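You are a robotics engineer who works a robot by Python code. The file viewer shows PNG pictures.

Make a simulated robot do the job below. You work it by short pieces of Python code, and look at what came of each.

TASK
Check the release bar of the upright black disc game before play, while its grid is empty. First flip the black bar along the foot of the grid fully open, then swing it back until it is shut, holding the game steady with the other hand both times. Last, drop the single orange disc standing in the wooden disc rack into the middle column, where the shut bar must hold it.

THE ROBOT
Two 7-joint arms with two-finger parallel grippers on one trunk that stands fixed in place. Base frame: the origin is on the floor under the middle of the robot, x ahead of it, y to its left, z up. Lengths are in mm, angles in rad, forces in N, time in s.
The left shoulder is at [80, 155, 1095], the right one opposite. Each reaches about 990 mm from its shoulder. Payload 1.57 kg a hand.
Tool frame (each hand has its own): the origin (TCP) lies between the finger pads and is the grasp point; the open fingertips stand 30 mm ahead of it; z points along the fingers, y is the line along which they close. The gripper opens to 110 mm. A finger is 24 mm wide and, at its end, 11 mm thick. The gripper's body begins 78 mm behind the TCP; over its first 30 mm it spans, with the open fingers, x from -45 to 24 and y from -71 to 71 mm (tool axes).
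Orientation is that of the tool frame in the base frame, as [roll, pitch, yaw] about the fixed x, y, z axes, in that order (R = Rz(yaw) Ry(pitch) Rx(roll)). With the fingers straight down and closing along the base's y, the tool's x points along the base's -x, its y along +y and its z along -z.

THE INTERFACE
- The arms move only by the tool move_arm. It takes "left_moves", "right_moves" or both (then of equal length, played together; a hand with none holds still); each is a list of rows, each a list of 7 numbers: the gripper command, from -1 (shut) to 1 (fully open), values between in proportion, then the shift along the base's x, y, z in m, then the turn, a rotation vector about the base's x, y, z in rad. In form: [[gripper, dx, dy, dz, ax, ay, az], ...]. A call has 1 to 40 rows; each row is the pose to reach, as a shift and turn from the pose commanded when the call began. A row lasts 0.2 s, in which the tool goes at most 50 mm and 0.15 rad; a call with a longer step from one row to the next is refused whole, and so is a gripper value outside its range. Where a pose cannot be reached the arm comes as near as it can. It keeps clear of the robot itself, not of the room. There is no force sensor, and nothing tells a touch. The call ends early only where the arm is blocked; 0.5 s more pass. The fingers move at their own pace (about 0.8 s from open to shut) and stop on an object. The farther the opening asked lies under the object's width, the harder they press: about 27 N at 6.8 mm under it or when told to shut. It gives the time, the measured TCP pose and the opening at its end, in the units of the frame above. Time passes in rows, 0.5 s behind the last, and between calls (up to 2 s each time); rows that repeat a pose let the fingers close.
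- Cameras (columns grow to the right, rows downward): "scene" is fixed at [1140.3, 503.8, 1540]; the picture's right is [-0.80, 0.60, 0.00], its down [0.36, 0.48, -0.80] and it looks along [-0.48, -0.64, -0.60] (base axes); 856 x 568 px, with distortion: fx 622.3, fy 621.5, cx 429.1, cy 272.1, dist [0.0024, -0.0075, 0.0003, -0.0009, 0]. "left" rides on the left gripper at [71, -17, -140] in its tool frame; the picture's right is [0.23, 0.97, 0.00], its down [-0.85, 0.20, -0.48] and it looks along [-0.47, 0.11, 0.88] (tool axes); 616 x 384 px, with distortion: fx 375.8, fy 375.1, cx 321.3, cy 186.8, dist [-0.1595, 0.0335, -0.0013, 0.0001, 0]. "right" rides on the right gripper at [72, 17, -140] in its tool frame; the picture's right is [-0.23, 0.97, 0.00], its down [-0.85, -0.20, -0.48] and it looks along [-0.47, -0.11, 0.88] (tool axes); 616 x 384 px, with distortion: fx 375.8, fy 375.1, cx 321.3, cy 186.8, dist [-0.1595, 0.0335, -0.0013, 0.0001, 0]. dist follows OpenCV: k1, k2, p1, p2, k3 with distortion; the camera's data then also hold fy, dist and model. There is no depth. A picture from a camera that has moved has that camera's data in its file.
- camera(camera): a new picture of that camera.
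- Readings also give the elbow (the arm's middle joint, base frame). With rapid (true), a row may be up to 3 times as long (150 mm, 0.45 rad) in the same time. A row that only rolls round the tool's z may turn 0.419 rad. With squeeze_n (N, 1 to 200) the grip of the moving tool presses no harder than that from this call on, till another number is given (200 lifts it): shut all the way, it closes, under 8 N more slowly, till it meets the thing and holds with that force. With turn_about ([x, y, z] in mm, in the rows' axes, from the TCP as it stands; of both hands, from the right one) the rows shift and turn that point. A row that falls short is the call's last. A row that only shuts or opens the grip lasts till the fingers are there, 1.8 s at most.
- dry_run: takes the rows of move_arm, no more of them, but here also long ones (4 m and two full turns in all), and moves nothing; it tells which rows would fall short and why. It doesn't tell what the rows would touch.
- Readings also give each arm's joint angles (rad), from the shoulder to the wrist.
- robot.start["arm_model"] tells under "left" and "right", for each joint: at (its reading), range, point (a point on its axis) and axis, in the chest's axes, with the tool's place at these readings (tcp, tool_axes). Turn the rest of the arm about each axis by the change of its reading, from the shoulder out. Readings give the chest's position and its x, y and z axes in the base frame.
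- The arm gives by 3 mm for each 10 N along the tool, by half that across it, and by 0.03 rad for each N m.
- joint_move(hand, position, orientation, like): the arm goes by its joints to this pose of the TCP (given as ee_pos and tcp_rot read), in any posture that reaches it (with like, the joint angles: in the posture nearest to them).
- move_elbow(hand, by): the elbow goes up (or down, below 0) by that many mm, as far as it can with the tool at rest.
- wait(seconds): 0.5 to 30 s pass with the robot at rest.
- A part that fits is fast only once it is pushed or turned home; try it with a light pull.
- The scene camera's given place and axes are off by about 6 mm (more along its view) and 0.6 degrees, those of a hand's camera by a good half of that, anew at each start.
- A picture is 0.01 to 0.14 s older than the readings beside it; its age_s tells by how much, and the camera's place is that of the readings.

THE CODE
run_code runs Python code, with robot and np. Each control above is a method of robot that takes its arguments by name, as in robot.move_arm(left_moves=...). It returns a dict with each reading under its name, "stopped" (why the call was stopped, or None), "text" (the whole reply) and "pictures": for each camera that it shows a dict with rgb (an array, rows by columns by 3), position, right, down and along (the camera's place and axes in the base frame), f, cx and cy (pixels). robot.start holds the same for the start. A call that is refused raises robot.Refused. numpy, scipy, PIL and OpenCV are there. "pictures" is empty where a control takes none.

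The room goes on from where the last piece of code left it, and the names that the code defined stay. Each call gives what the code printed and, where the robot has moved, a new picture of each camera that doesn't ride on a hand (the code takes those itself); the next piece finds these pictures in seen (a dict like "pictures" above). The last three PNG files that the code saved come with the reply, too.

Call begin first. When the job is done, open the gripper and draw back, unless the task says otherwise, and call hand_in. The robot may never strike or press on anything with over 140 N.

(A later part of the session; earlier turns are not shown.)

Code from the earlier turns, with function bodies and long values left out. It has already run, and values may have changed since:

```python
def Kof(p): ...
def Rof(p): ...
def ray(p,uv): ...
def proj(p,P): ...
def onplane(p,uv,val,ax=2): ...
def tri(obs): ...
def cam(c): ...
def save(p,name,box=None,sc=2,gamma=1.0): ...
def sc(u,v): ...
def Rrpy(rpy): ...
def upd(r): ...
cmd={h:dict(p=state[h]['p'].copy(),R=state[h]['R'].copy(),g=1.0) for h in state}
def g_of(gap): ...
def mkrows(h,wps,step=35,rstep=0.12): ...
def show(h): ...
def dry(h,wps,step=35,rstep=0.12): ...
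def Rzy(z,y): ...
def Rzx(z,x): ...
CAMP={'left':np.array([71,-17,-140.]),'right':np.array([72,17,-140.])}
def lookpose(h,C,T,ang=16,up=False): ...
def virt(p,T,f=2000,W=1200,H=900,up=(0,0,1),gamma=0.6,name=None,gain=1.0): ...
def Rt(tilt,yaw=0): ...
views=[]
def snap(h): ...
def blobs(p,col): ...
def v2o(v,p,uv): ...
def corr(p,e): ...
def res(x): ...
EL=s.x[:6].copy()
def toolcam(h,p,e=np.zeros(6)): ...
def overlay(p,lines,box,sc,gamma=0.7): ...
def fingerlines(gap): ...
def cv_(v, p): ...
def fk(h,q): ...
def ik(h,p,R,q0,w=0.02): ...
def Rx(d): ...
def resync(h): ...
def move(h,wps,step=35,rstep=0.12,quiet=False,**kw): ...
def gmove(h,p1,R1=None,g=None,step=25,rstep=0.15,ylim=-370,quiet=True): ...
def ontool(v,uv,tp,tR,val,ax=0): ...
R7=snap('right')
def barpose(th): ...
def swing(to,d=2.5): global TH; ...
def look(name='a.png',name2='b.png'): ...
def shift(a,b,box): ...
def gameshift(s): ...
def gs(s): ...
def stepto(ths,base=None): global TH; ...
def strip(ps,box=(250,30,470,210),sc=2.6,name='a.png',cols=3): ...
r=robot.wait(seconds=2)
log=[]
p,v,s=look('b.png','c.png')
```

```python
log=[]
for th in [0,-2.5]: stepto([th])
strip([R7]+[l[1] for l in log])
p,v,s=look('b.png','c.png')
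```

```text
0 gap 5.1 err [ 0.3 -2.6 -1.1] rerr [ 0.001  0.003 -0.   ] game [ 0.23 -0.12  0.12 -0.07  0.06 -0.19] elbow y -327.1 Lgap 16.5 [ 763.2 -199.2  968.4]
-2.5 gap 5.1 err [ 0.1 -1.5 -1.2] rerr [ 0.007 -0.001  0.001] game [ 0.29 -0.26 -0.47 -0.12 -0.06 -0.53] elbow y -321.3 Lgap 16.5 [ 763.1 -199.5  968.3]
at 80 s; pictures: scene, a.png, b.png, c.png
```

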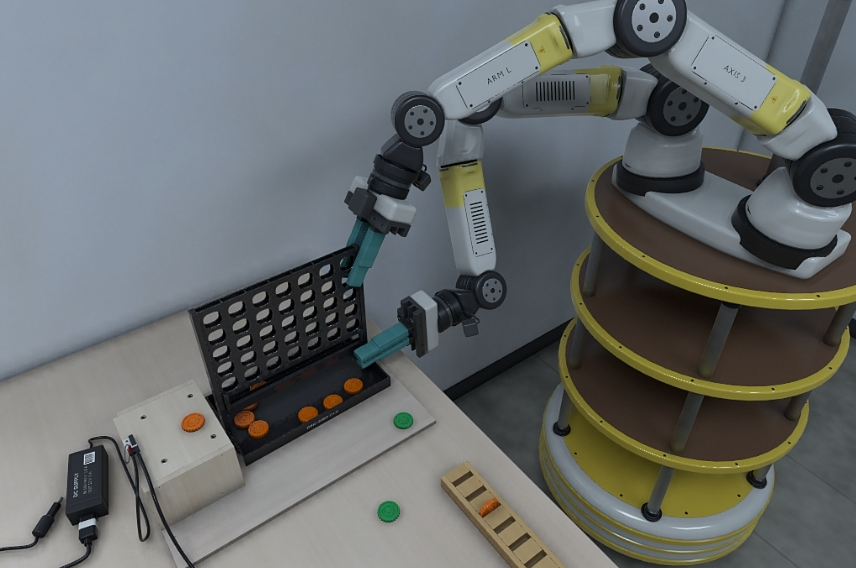

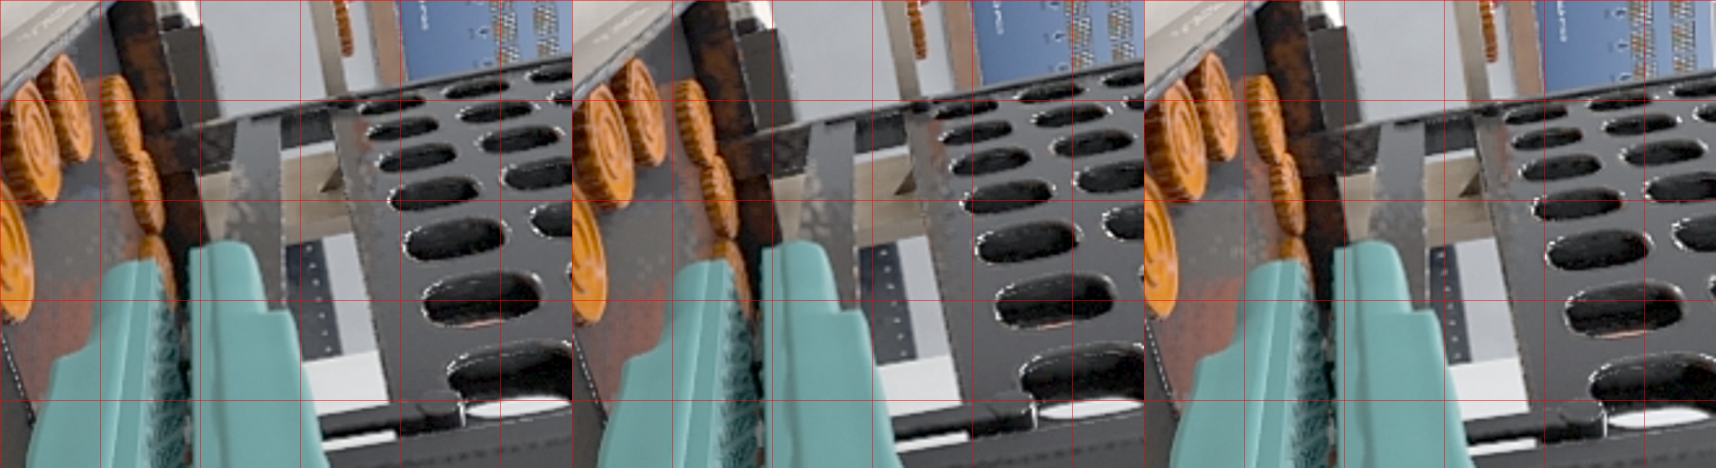

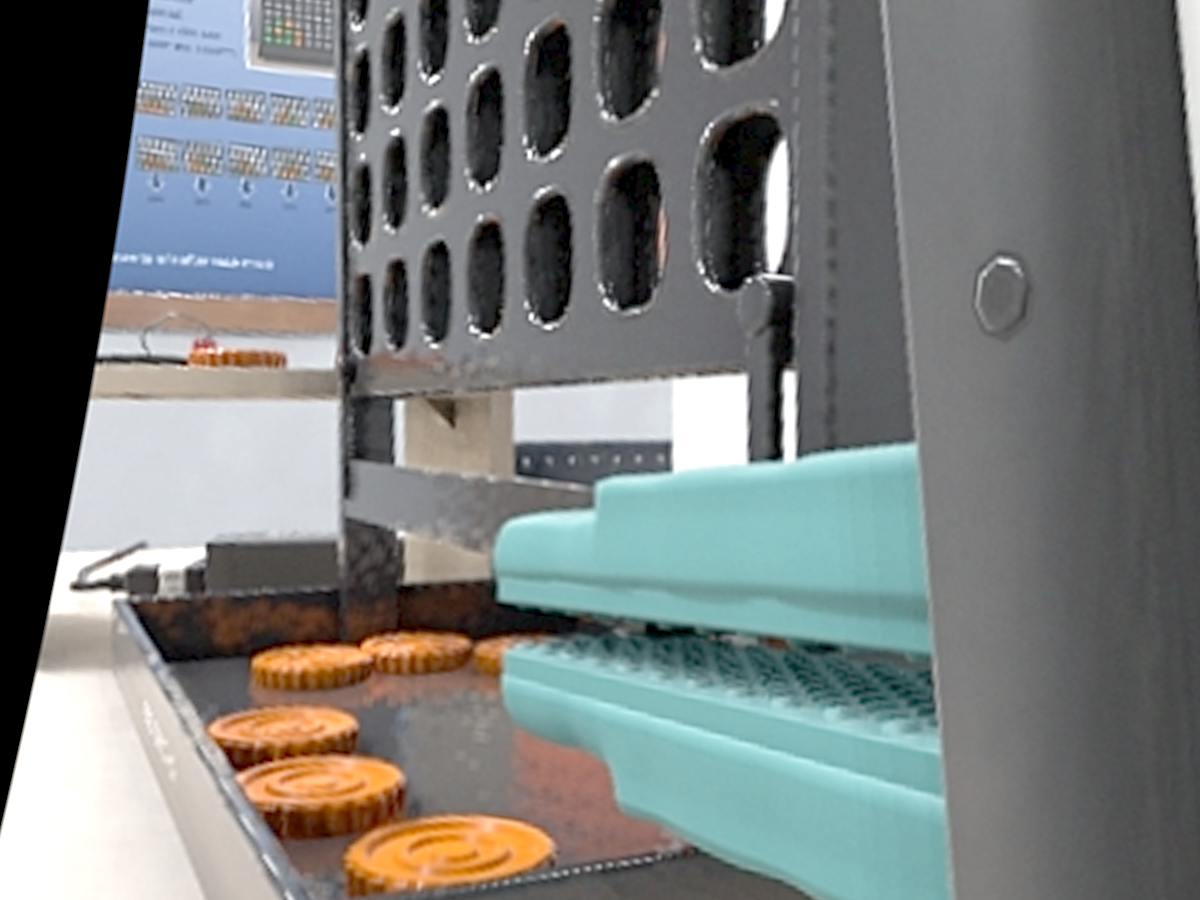

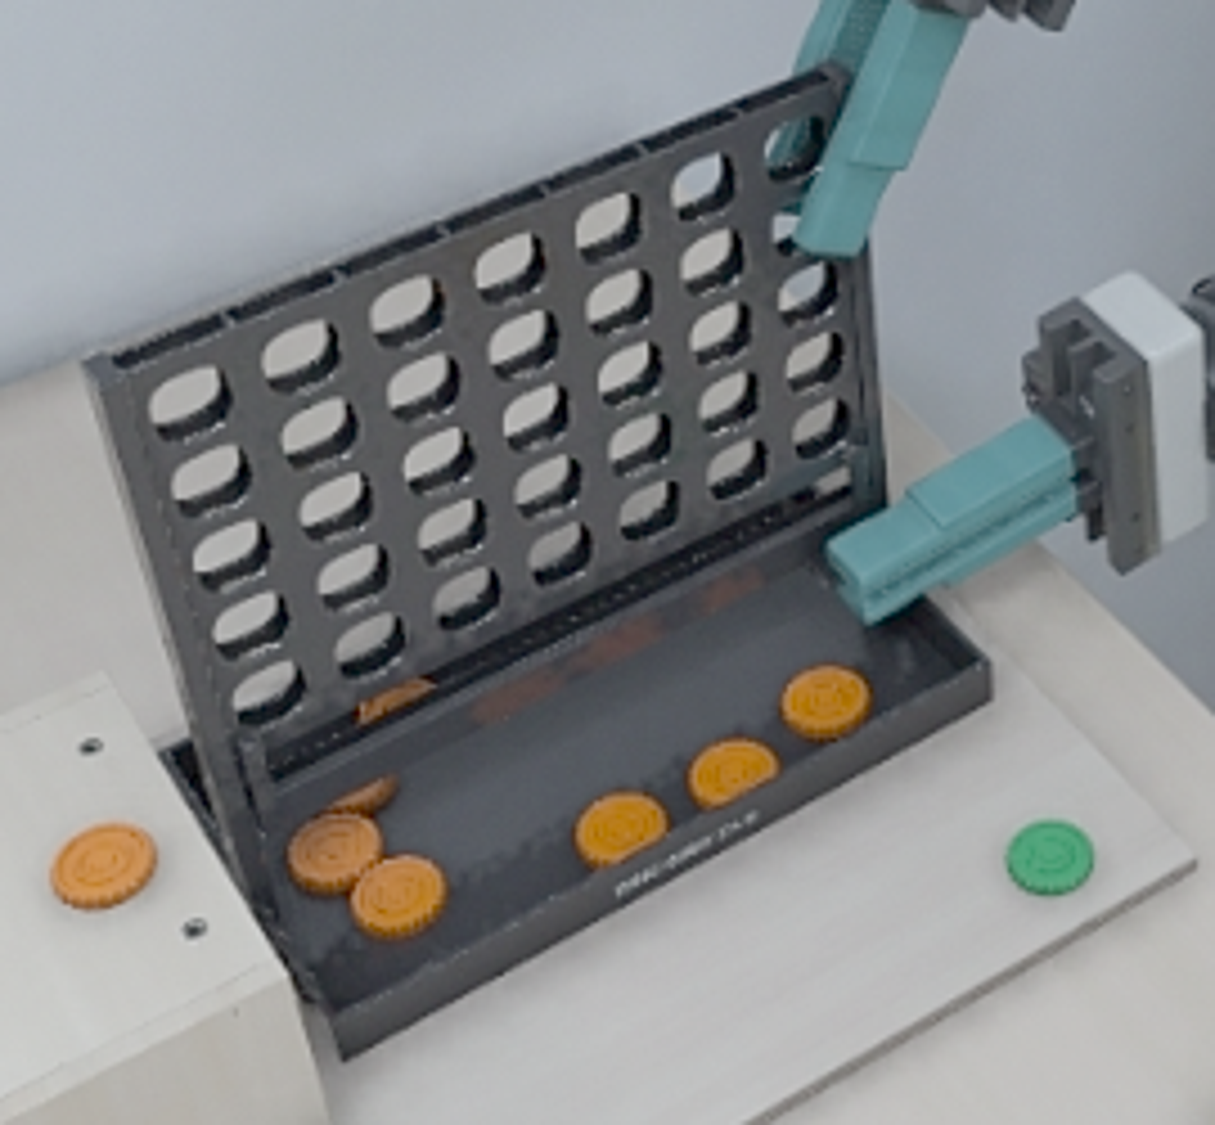

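```python
move('right',[(None,None,g_of(9.5)),(None,None),(None,None),(None,None)],squeeze_n=200)
c=cmd['right']['p'].copy()
move('right',[(c+[-4,1,0],None),(c+[-30,1.5,0],None),((695,-174,800),None)],step=6)
move('right',[(None,Rzx((np.cos(np.radians(5)),0,-np.sin(np.radians(5))),(0,1,0)),g_of(40)),(None,None),(None,None)])
R8=snap('right');W8=virt(R8,(780,-180,800),1500,name='a.png',gain=1.2)
print(gs(cam('scene')))
```

```text
right p [ 757.9 -173.2  797. ] err [ 0.878 -1.906 -0.879] rerr [-0.001  0.004 -0.002] gap 10.3 q [0.459, 1.326, 0.363, 1.836, -0.309, -1.37, 1.028] elbow [434.8, -324.7, 1128.1]
right p [ 695.6 -177.1  798.9] err [ 0.6 -3.1 -1.1] rerr [-0.001  0.004 -0.002] gap 10.3 q [0.492, 1.306, 0.325, 2.025, -0.346, -1.531, 1.009] elbow [427.7, -335.1, 1136.8]
right p [ 695.7 -177.3  799. ] err [ 0.7 -3.3 -1. ] rerr [-0.005  0.007 -0.006] gap 40.3 q [0.503, 1.311, 0.344, 2.026, -0.337, -1.529, 1.031] elbow [431.4, -340.4, 1131.6]
[ 0.138 -0.112  0.01  -0.041  0.271  0.041]
at 85 s; pictures: scene, a.png
```

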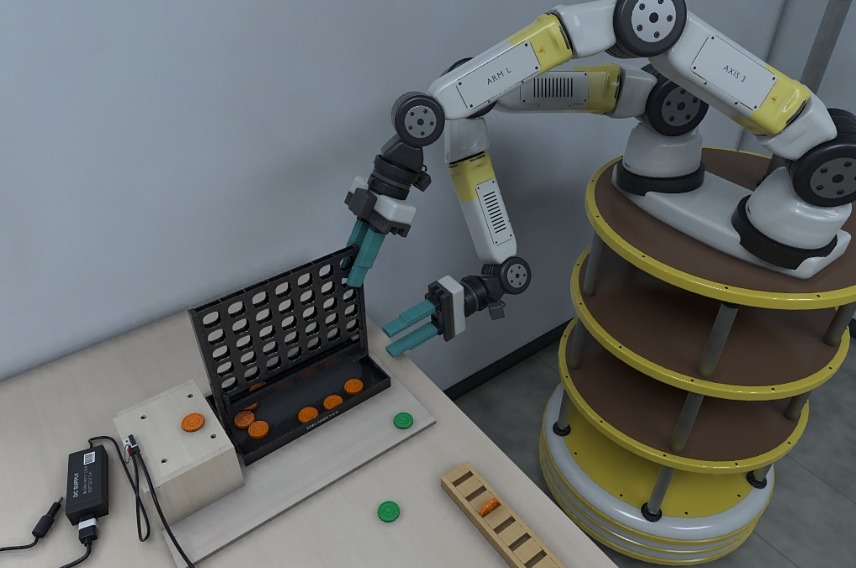

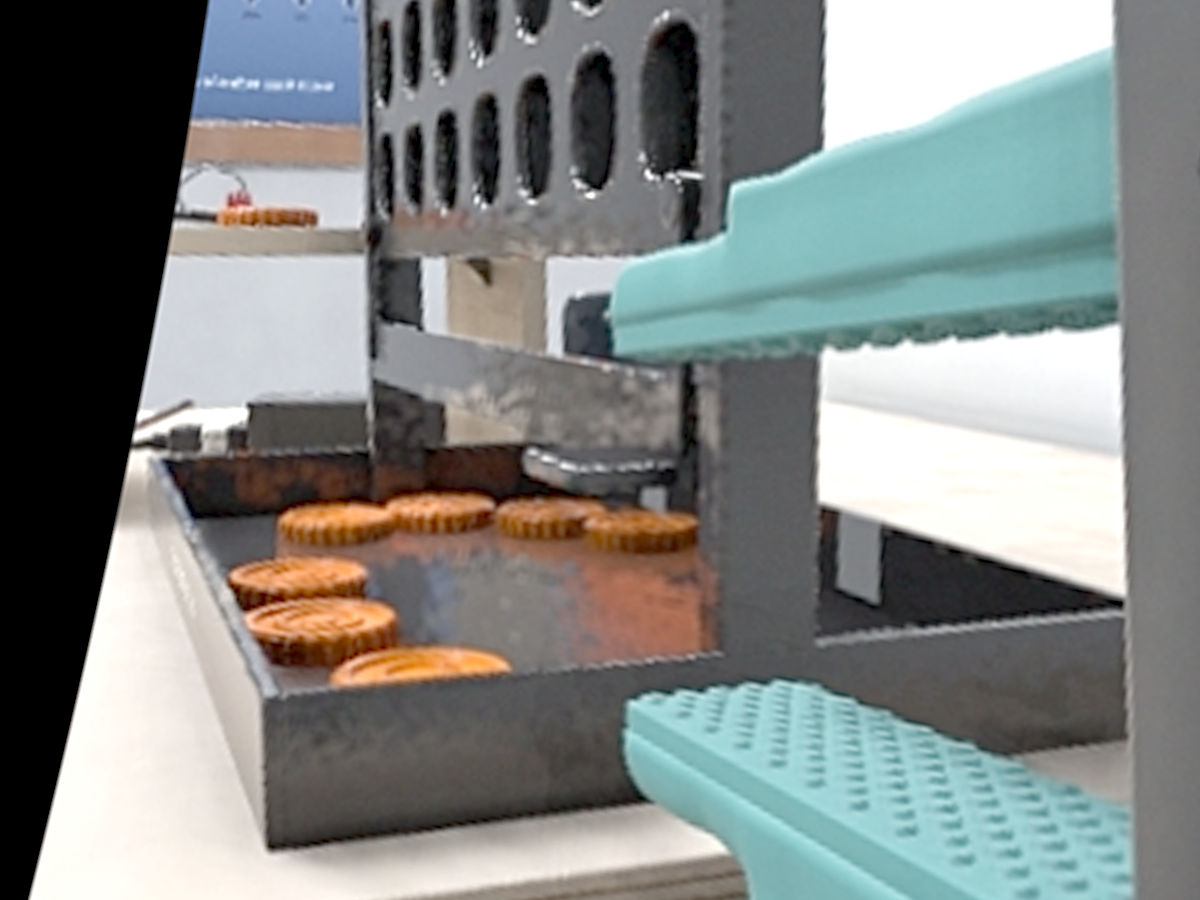

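```python
move('left',[(None,None,g_of(22)),(None,None),(None,None),(None,None,g_of(45)),(None,None),(None,None)])
move('left',[((735,-197,1020),None),((715,-197,1065),None)],step=15)
print(gs(cam('scene')))
move('left',[((700,0,1050),Rt(50)),((715,150,930),Rt(40)),((715,157,850),Rt(40))])
L7=snap('left');L7c=corr(L7,EL)
V7=virt(L7c,(776,157,765),1800,name='a.png',gamma=1.0)
virt(corr(views[4],EL),(776,157,765),2400,name='b.png',gamma=1.0);
```

```text
left p [ 763.4 -199.4  967.9] err [-0.6 -2.6 -0.1] rerr [ 0.003 -0.001 -0.002] gap 45.6 q [-0.85, 1.063, -0.555, 1.136, 0.072, 0.658, 0.567] elbow [330.9, -73.4, 1298.8]
left p [ 713.3 -198.8 1065.5] err [-1.7 -1.8  0.5] rerr [ 0.003 -0.001 -0.002] gap 45.6 q [-0.977, 0.871, -0.625, 1.253, 0.054, 0.757, 0.567] elbow [278.9, -58.0, 1362.6]
[ 0.42  -0.182  0.048  0.018  0.305  0.032]
left p [715.1 155.9 850.4] err [ 0.1 -1.1  0.4] rerr [ 0.004 -0.003 -0.005] gap 45.6 q [-0.347, 0.892, -0.471, 2.046, -0.178, -0.628, 0.316] elbow [392.2, 96.4, 1327.2]
at 93 s; pictures: scene, a.png, b.png
```

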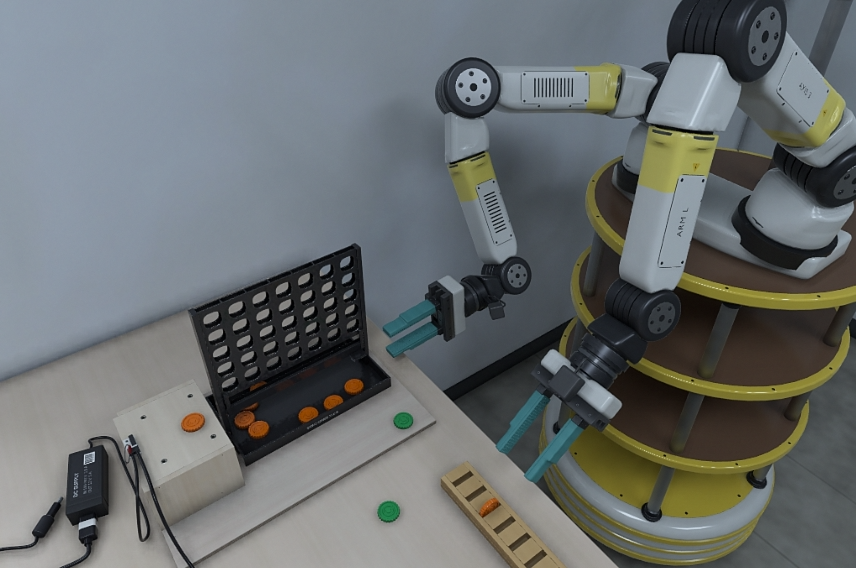

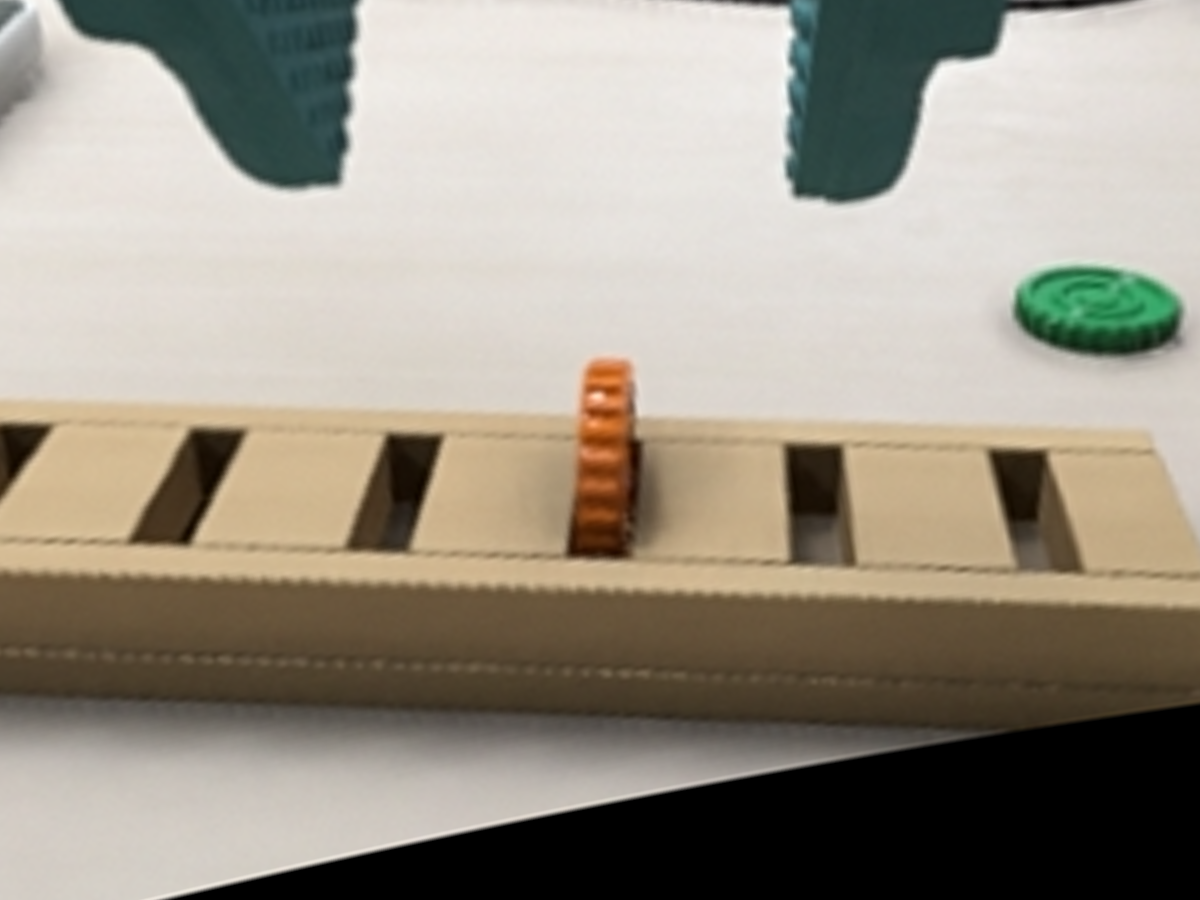

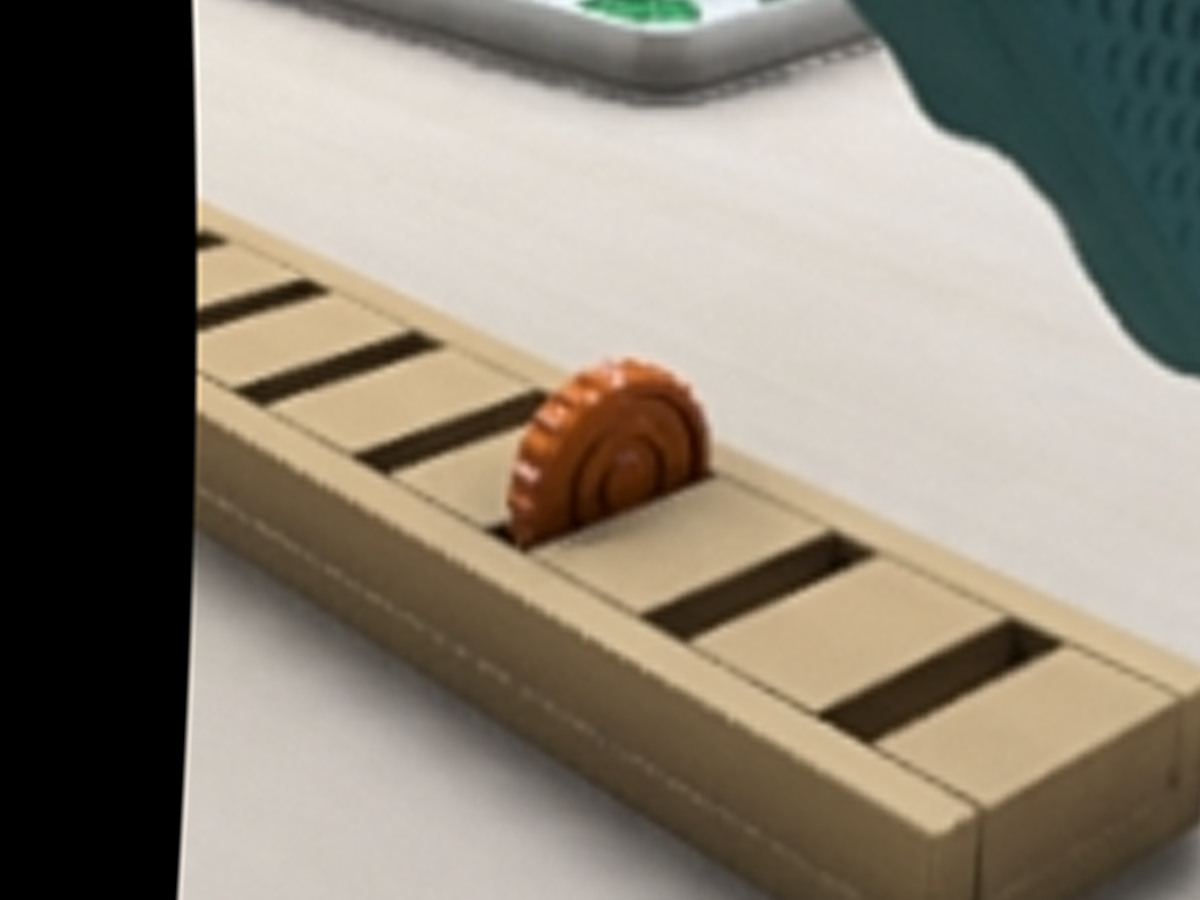

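```python
V8=virt(corr(views[4],EL),(776,157,765),2400)
pairs=[((785,444),(835,532)),((841,447),(876,552)),((789,561),(641,614)),((855,565),(686,641)),((989,450),(1010,619)),((1046,452),(1062,643)),((1013,570),(819,714)),((1084,572),(872,744)),((441,435),(548,396)),((411,551),(386,474))]
Ps=[]
for a,b in pairs:
    X,e=tri([(V7,a),(V8,b)]);Ps.append(X);print(X,e)
zt=np.mean([P[2] for P in Ps[:8]]);print('top',zt)
print('slot',[onplane(V7,uv,zt) for uv in [(566,555),(632,557),(642,440)]])
print('disc near edge',onplane(V7,(574,520),762,0),onplane(V7,(628,522),762,0),'top',onplane(V7,(584,365),785,0),onplane(V7,(633,365),785,0))
print('centre on face',onplane(V8,(630,483),154,1))
```

```text
[793.087 130.011 757.695] [0.1, 0.1]
[791.876 121.701 758.298] [0.1, 0.1]
[759.58  130.351 757.588] [0.1, 0.1]
[758.885 121.554 757.812] [0.0, 0.0]
[792.007  99.602 758.178] [0.2, 0.2]
[791.539  91.286 758.504] [0.1, 0.1]
[759.857 100.339 757.199] [0.1, 0.1]
[758.807  91.201 757.955] [0.0, 0.0]
[787.354 181.562 760.937] [0.3, 0.3]
[758.796 181.709 757.805] [0.1, 0.1]
top 757.9034595581222
slot [array([758.834, 160.518, 757.903]), array([758.891, 151.562, 757.903]), array([792.845, 151.687, 757.903])]
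disc near edge [762.    159.648 761.581] [762.    152.288 761.542] top [785.    159.889 773.989] [785.    152.821 774.205]
centre on face [778.673 154.    760.398]
at 93 s; pictures: none, as the robot has not moved
```

```python
RG=Rt(40)
PG=np.array([776.5,157.1,762.5])-RG@np.array([12,0,30.]);print(PG)
move('left',[(PG+[-5,0,35],RG,g_of(22)),(None,None),(PG,RG)],step=10)
L8=snap('left');L8c=corr(L8,EL)
V9=virt(L8c,(776,157,770),2400,name='a.png',gamma=0.9)
s=cam('scene');save(s,'b.png',(430,440,570,568),7,0.8)
```

```text
[761.232 157.1   790.976]
left p [760.4 156.  792.4] err [-0.832 -1.1    1.424] rerr [ 0.004 -0.003 -0.007] gap 22.4 q [-0.297, 1.072, -0.449, 1.84, -0.175, -0.604, 0.358] elbow [431.9, 88.8, 1263.8]
at 96 s; pictures: scene, a.png, b.png
```

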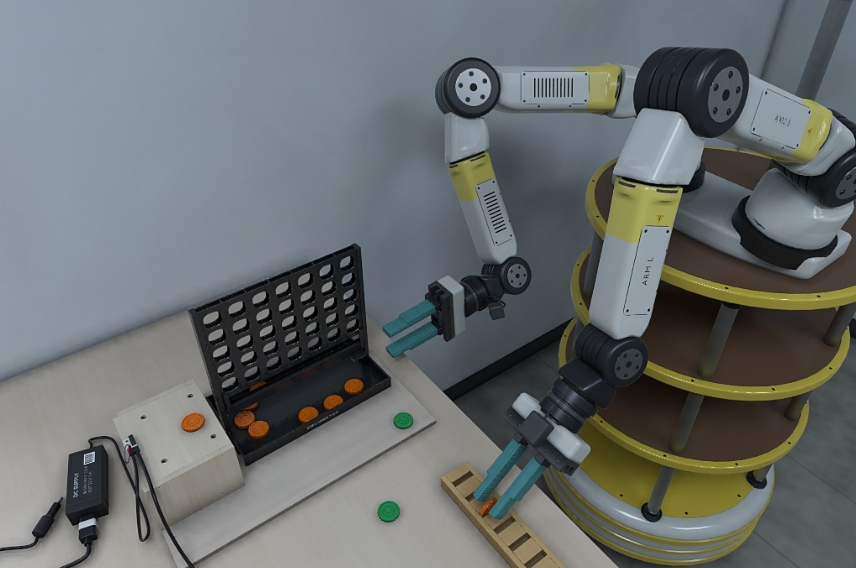

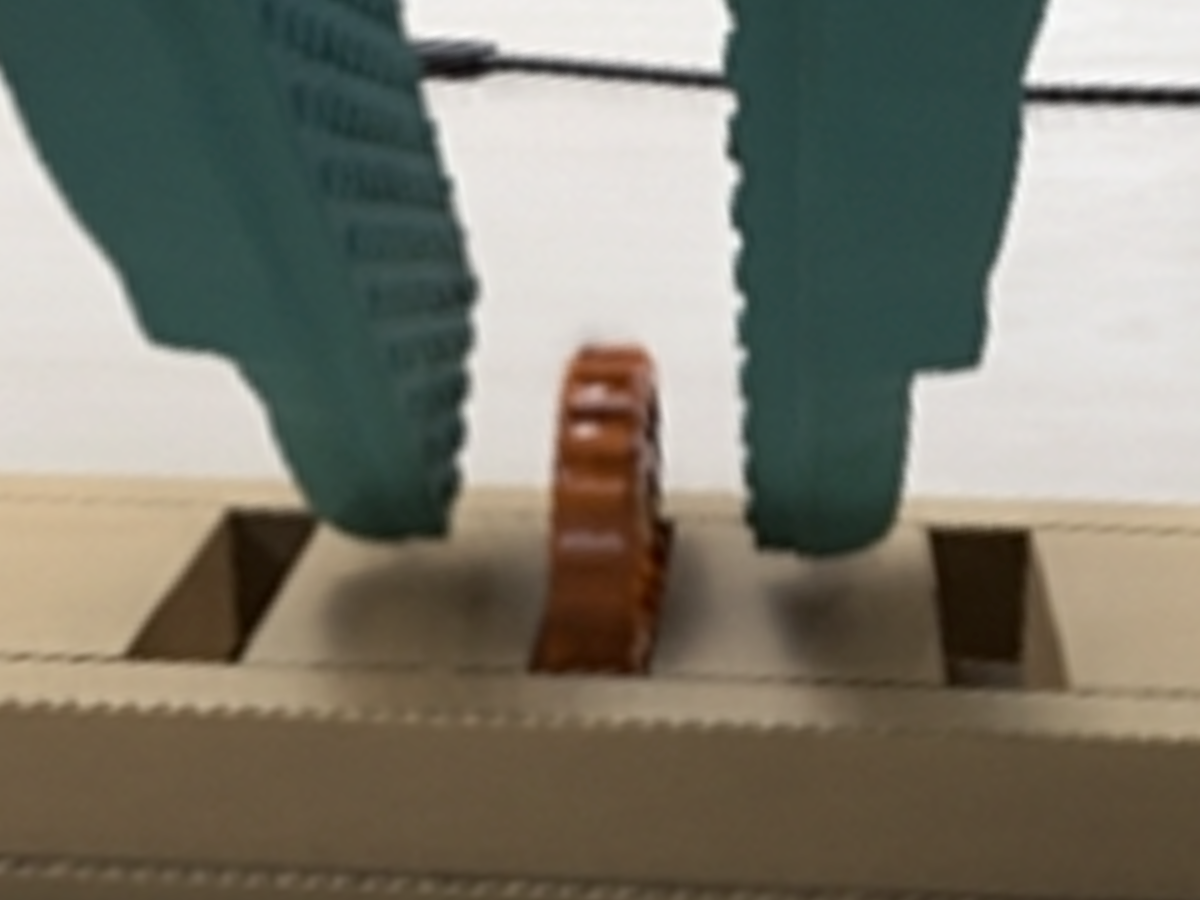

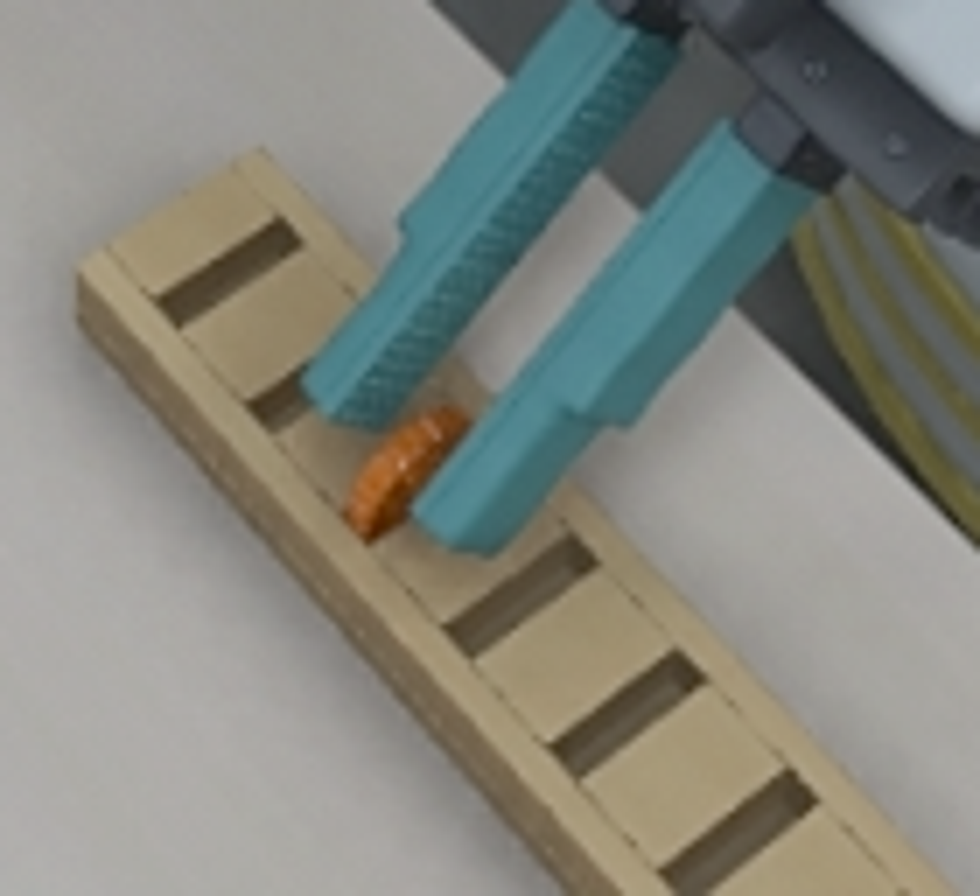

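```python
move('left',[(PG+[0.5,0,-1.5],None,g_of(12)),(None,None),(None,None)])
move('left',[(None,None,-1)],squeeze_n=18)
move('left',[(None,None),(None,None)])
Lg=snap('left');TPg=Lg['position']-Lg['tR']@CAMP['left'];print('disc in tool',Lg['tR'].T@(np.array([776.3,156.1,760.7])-TPg))
move('left',[(cmd['left']['p']+[0,0,25],None)],step=5)
move('left',[(cmd['left']['p']+[0,0,45],None)],step=15)
L9=snap('left');L9c=corr(L9,EL)
V10=virt(L9c,cmd['left']['p']+RG@np.array([12,0,30.]),2400,name='a.png',gamma=0.9)
s=cam('scene');save(s,'b.png',(430,400,570,540),7,0.8)
```

```text
left p [760.9 154.2 790.2] err [-0.832 -2.9    0.724] rerr [ 0.006 -0.    -0.006] gap 12.3 q [-0.298, 1.077, -0.449, 1.836, -0.171, -0.602, 0.358] elbow [429.3, 89.0, 1261.7]
left p [761.1 154.5 790.3] err [-0.632 -2.6    0.824] rerr [ 0.006  0.001 -0.007] gap 5.6 q [-0.297, 1.077, -0.449, 1.834, -0.173, -0.599, 0.358] elbow [432.6, 89.0, 1263.7]
left p [761.1 154.6 790.3] err [-0.632 -2.5    0.824] rerr [ 0.006  0.001 -0.007] gap 5.6 q [-0.297, 1.077, -0.449, 1.834, -0.173, -0.6, 0.358] elbow [432.6, 89.0, 1263.7]
disc in tool [12.008 -0.176 30.488]
left p [760.2 154.5 813.5] err [-1.532 -2.6   -0.976] rerr [ 0.007  0.001 -0.006] gap 5.6 q [-0.305, 1.018, -0.45, 1.861, -0.188, -0.567, 0.353] elbow [420.3, 95.7, 1285.5]
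left p [760.8 155.5 860.8] err [-0.932 -1.6    1.324] rerr [ 0.006  0.003 -0.009] gap 5.6 q [-0.318, 0.909, -0.45, 1.892, -0.216, -0.494, 0.346] elbow [401.2, 102.7, 1320.6]
at 101 s; pictures: scene, a.png, b.png
```

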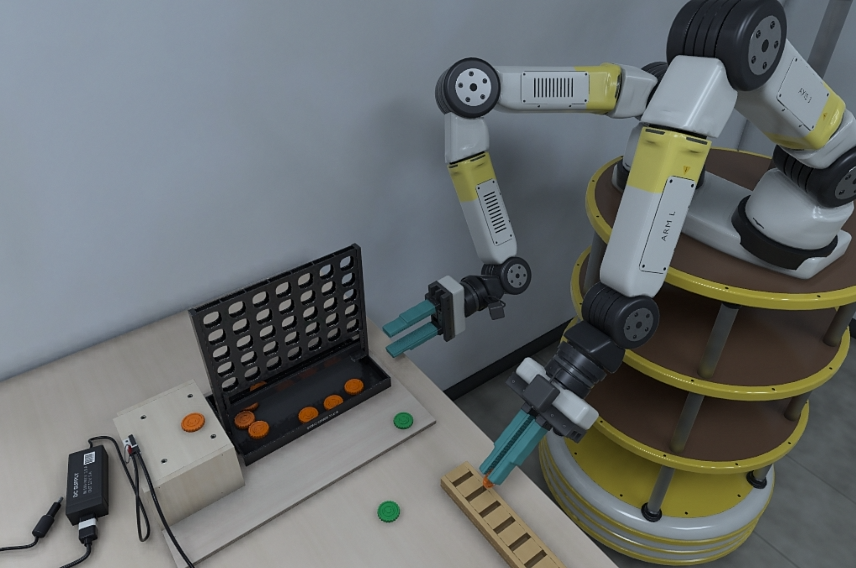

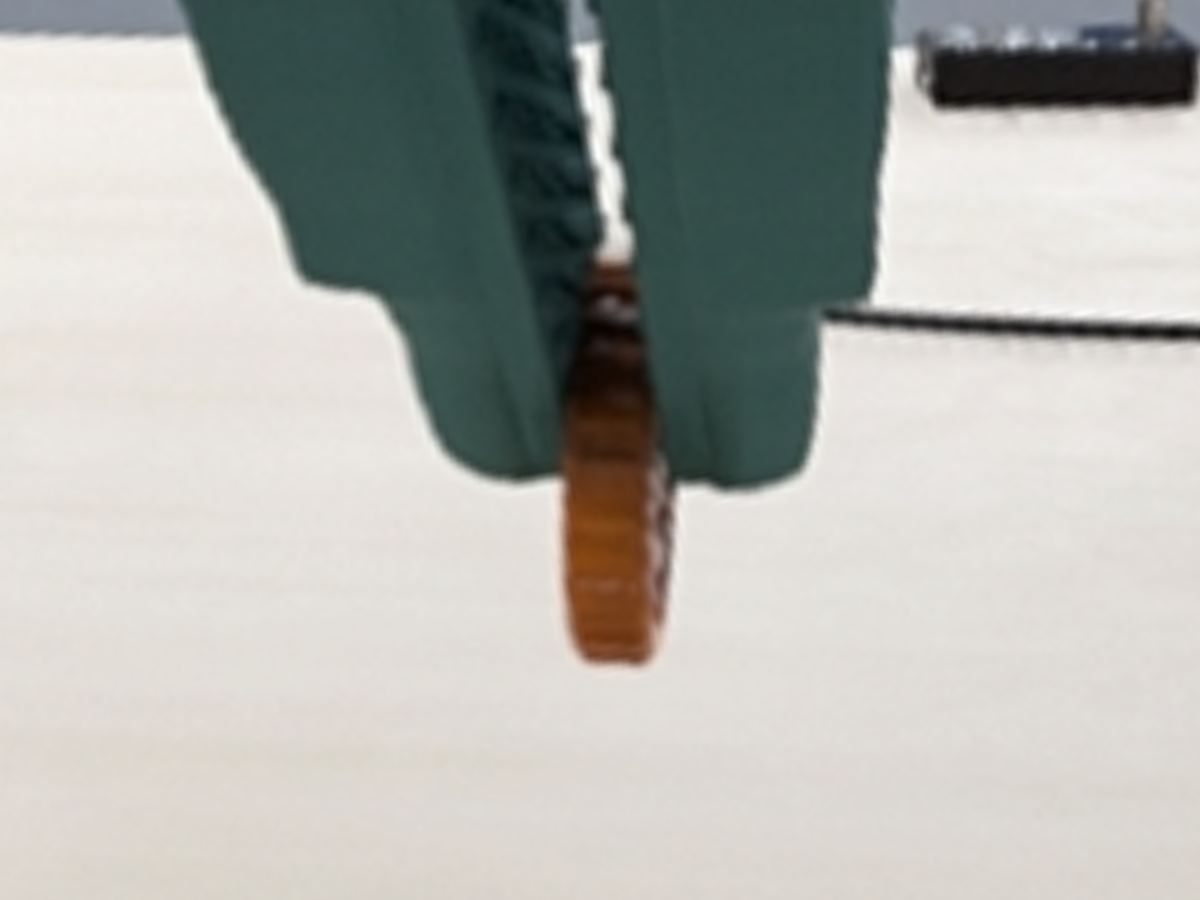

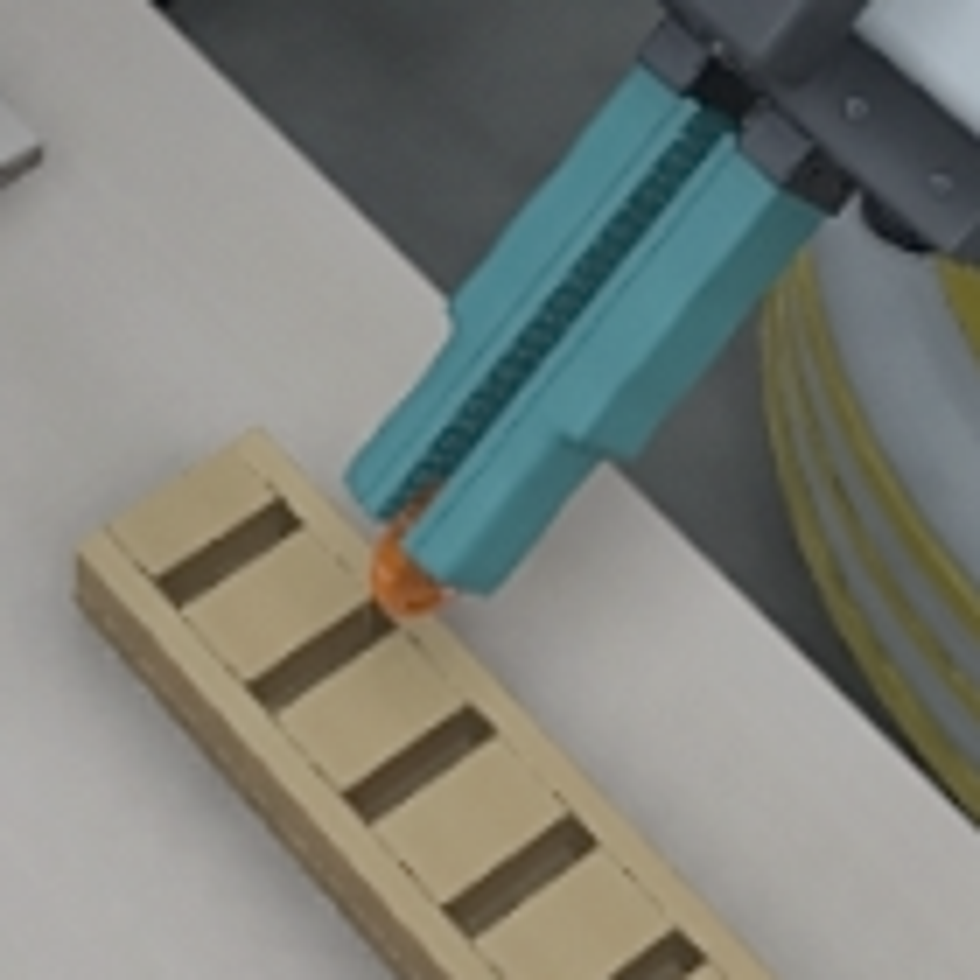

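```python
DT=np.array([12,0,30.5]);RI=Rt(40,1.2)
def dpose(c): return np.array(c,float)-RI@DT
wp=[((740,120,1000),RG),((770,-60,1085),RI),(dpose((850,-195,1060)),RI),(dpose((885,-195,1042)),RI)]
r=dry('left',wp,step=30)
if 'every row' in r['text']:
    move('left',wp,step=30)
    move('left',[(None,None),(None,None)])
    L10=snap('left');L10c=corr(L10,EL)
    V11=virt(L10c,(886,-197,1015),2400,name='a.png',gamma=0.6,gain=1.2)
    s=cam('scene');save(s,'b.png',(180,200,380,340),6,0.6)
```

```text
every row is in reach
left p [ 868.8 -197.3 1069.9] err [-0.553 -1.972 -0.898] rerr [ 0.006 -0.002 -0.003] gap 5.6 q [-0.838, 1.176, -0.803, 0.84, 0.154, 0.581, 0.569] elbow [351.1, -78.7, 1261.9]
left p [ 868.7 -197.4 1070. ] err [-0.653 -2.072 -0.798] rerr [ 0.006 -0.002 -0.002] gap 5.6 q [-0.838, 1.176, -0.803, 0.84, 0.154, 0.581, 0.569] elbow [351.1, -78.7, 1261.9]
at 107 s; pictures: scene, a.png, b.png
```

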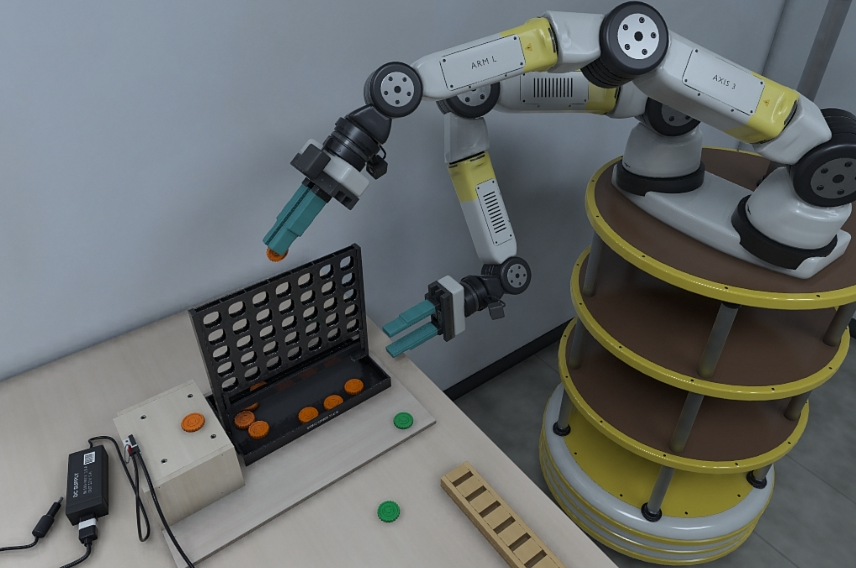

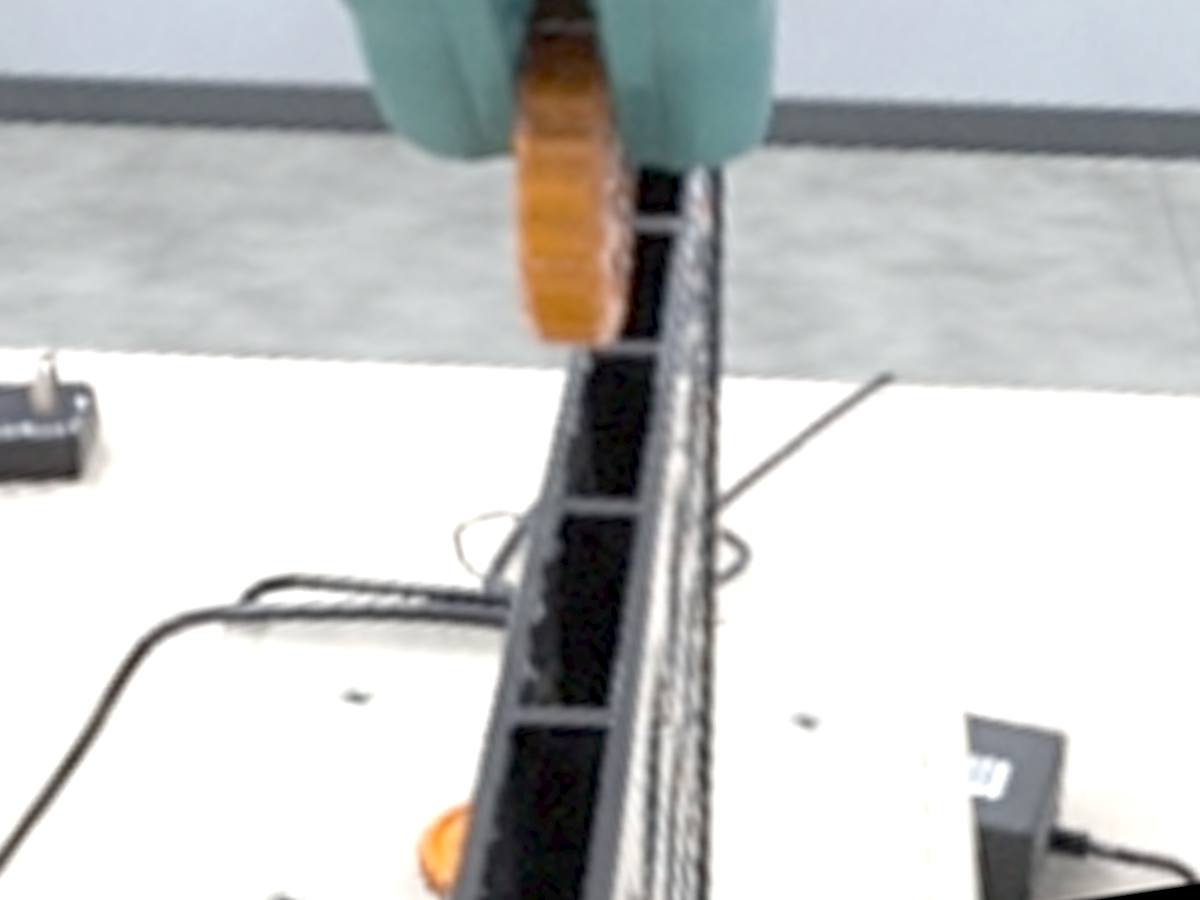

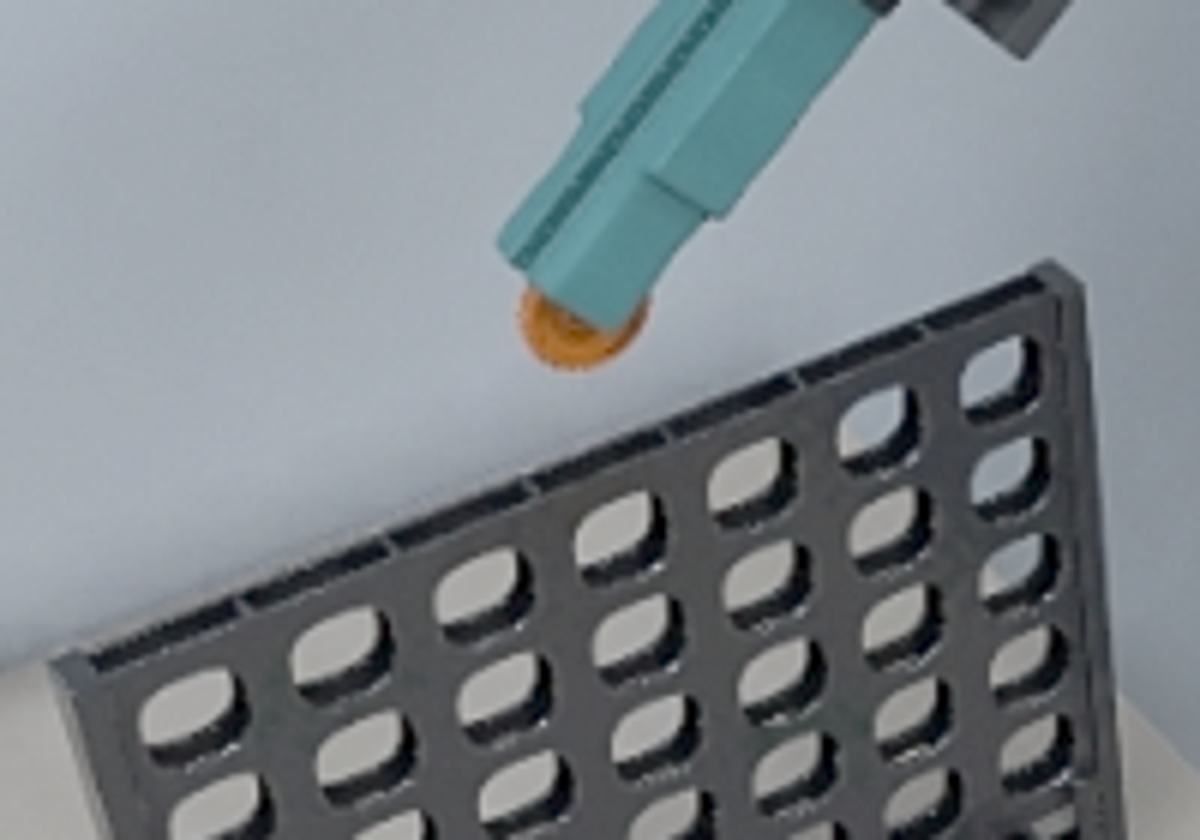

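```python
def s6(u,v): return (180+(u+.5)/6-.5,200+(v+.5)/6-.5)
divs=[((561,717),s6(667,433)),((599,507),s6(530,485)),((627,347),s6(390,543))]
for a,b in divs: print(tri([(V11,a),(s,b)]),onplane(V11,a,999),onplane(s,b,999))
print('edges',[onplane(V11,uv,999) for uv in [(490,717),(513,717),(610,717),(630,717),(538,507),(558,507),(639,507),(657,507)]])
tp=L10['position']-L10['tR']@CAMP['left'];dc=tp+L10['tR']@DT;print('disc pred',dc)
print('disc tri',tri([(V11,(575,143)),(s,s6(585,312))]))
print('disc bottom edges',onplane(V11,(540,340),880,0),onplane(V11,(613,340),880,0),'near rim',onplane(V11,(515,143),870,0),onplane(V11,(600,143),870,0))
print('scene disc at y',onplane(s,s6(585,312),-196.5,1),[onplane(s,b,-196.5,1) for a,b in divs])
```

```text
(array([ 866.198, -195.562, 1000.74 ]), [0.5, 0.5]) [ 869.52 -195.51  999.  ] [ 865.228 -197.106  999.   ]
(array([ 901.655, -195.279, 1001.056]), [0.0, 0.0]) [ 905.523 -194.91   999.   ] [ 900.74  -197.885  999.   ]
(array([ 937.242, -194.521, 1001.052]), [0.2, 0.2]) [ 942.039 -194.2    999.   ] [ 936.451 -196.929  999.   ]
edges [array([ 868.935, -189.79 ,  999.   ]), array([ 869.125, -191.643,  999.   ]), array([ 869.923, -199.457,  999.   ]), array([ 870.088, -201.068,  999.   ]), array([ 904.938, -189.187,  999.   ]), array([ 905.13 , -191.064,  999.   ]), array([ 905.906, -198.663,  999.   ]), array([ 906.079, -200.352,  999.   ])]
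disc pred [ 884.722 -195.814 1042.593]
disc tri (array([ 881.305, -195.101, 1043.213]), [0.7, 0.7])
disc bottom edges [ 880.    -192.815 1027.63 ] [ 880.    -198.649 1027.897] near rim [ 870.    -192.476 1047.671] [ 870.    -198.635 1047.894]
scene disc at y [ 880.41  -196.5   1041.439] [array([ 865.466, -196.5  ,  999.468]), array([ 901.213, -196.5  , 1000.068]), array([ 936.575, -196.5  ,  999.331])]
at 107 s; pictures: none, as the robot has not moved
```

```python
move('left',[(cmd['left']['p']+[2.6,0.4,-23],None)],step=6)
move('left',[(None,None),(None,None)])
def lk():
    L=snap('left');Lc=corr(L,EL)
    V=virt(Lc,(886,-196,1005),3200,name='a.png',gamma=0.6,gain=1.2)
    s=cam('scene');save(s,'b.png',(230,230,330,310),10,0.6);return L,V,s
L11,V12,s=lk()
```

```text
left p [ 871.  -197.9 1048.9] err [-0.953 -2.972  1.102] rerr [ 0.006 -0.002 -0.002] gap 5.6 q [-0.834, 1.204, -0.801, 0.852, 0.154, 0.545, 0.583] elbow [351.9, -84.8, 1249.7]
left p [ 870.9 -197.9 1049.1] err [-1.053 -2.972  1.302] rerr [ 0.006 -0.002 -0.002] gap 5.6 q [-0.834, 1.204, -0.801, 0.852, 0.154, 0.545, 0.583] elbow [351.9, -84.8, 1249.7]
at 108 s; pictures: scene, a.png, b.png
```

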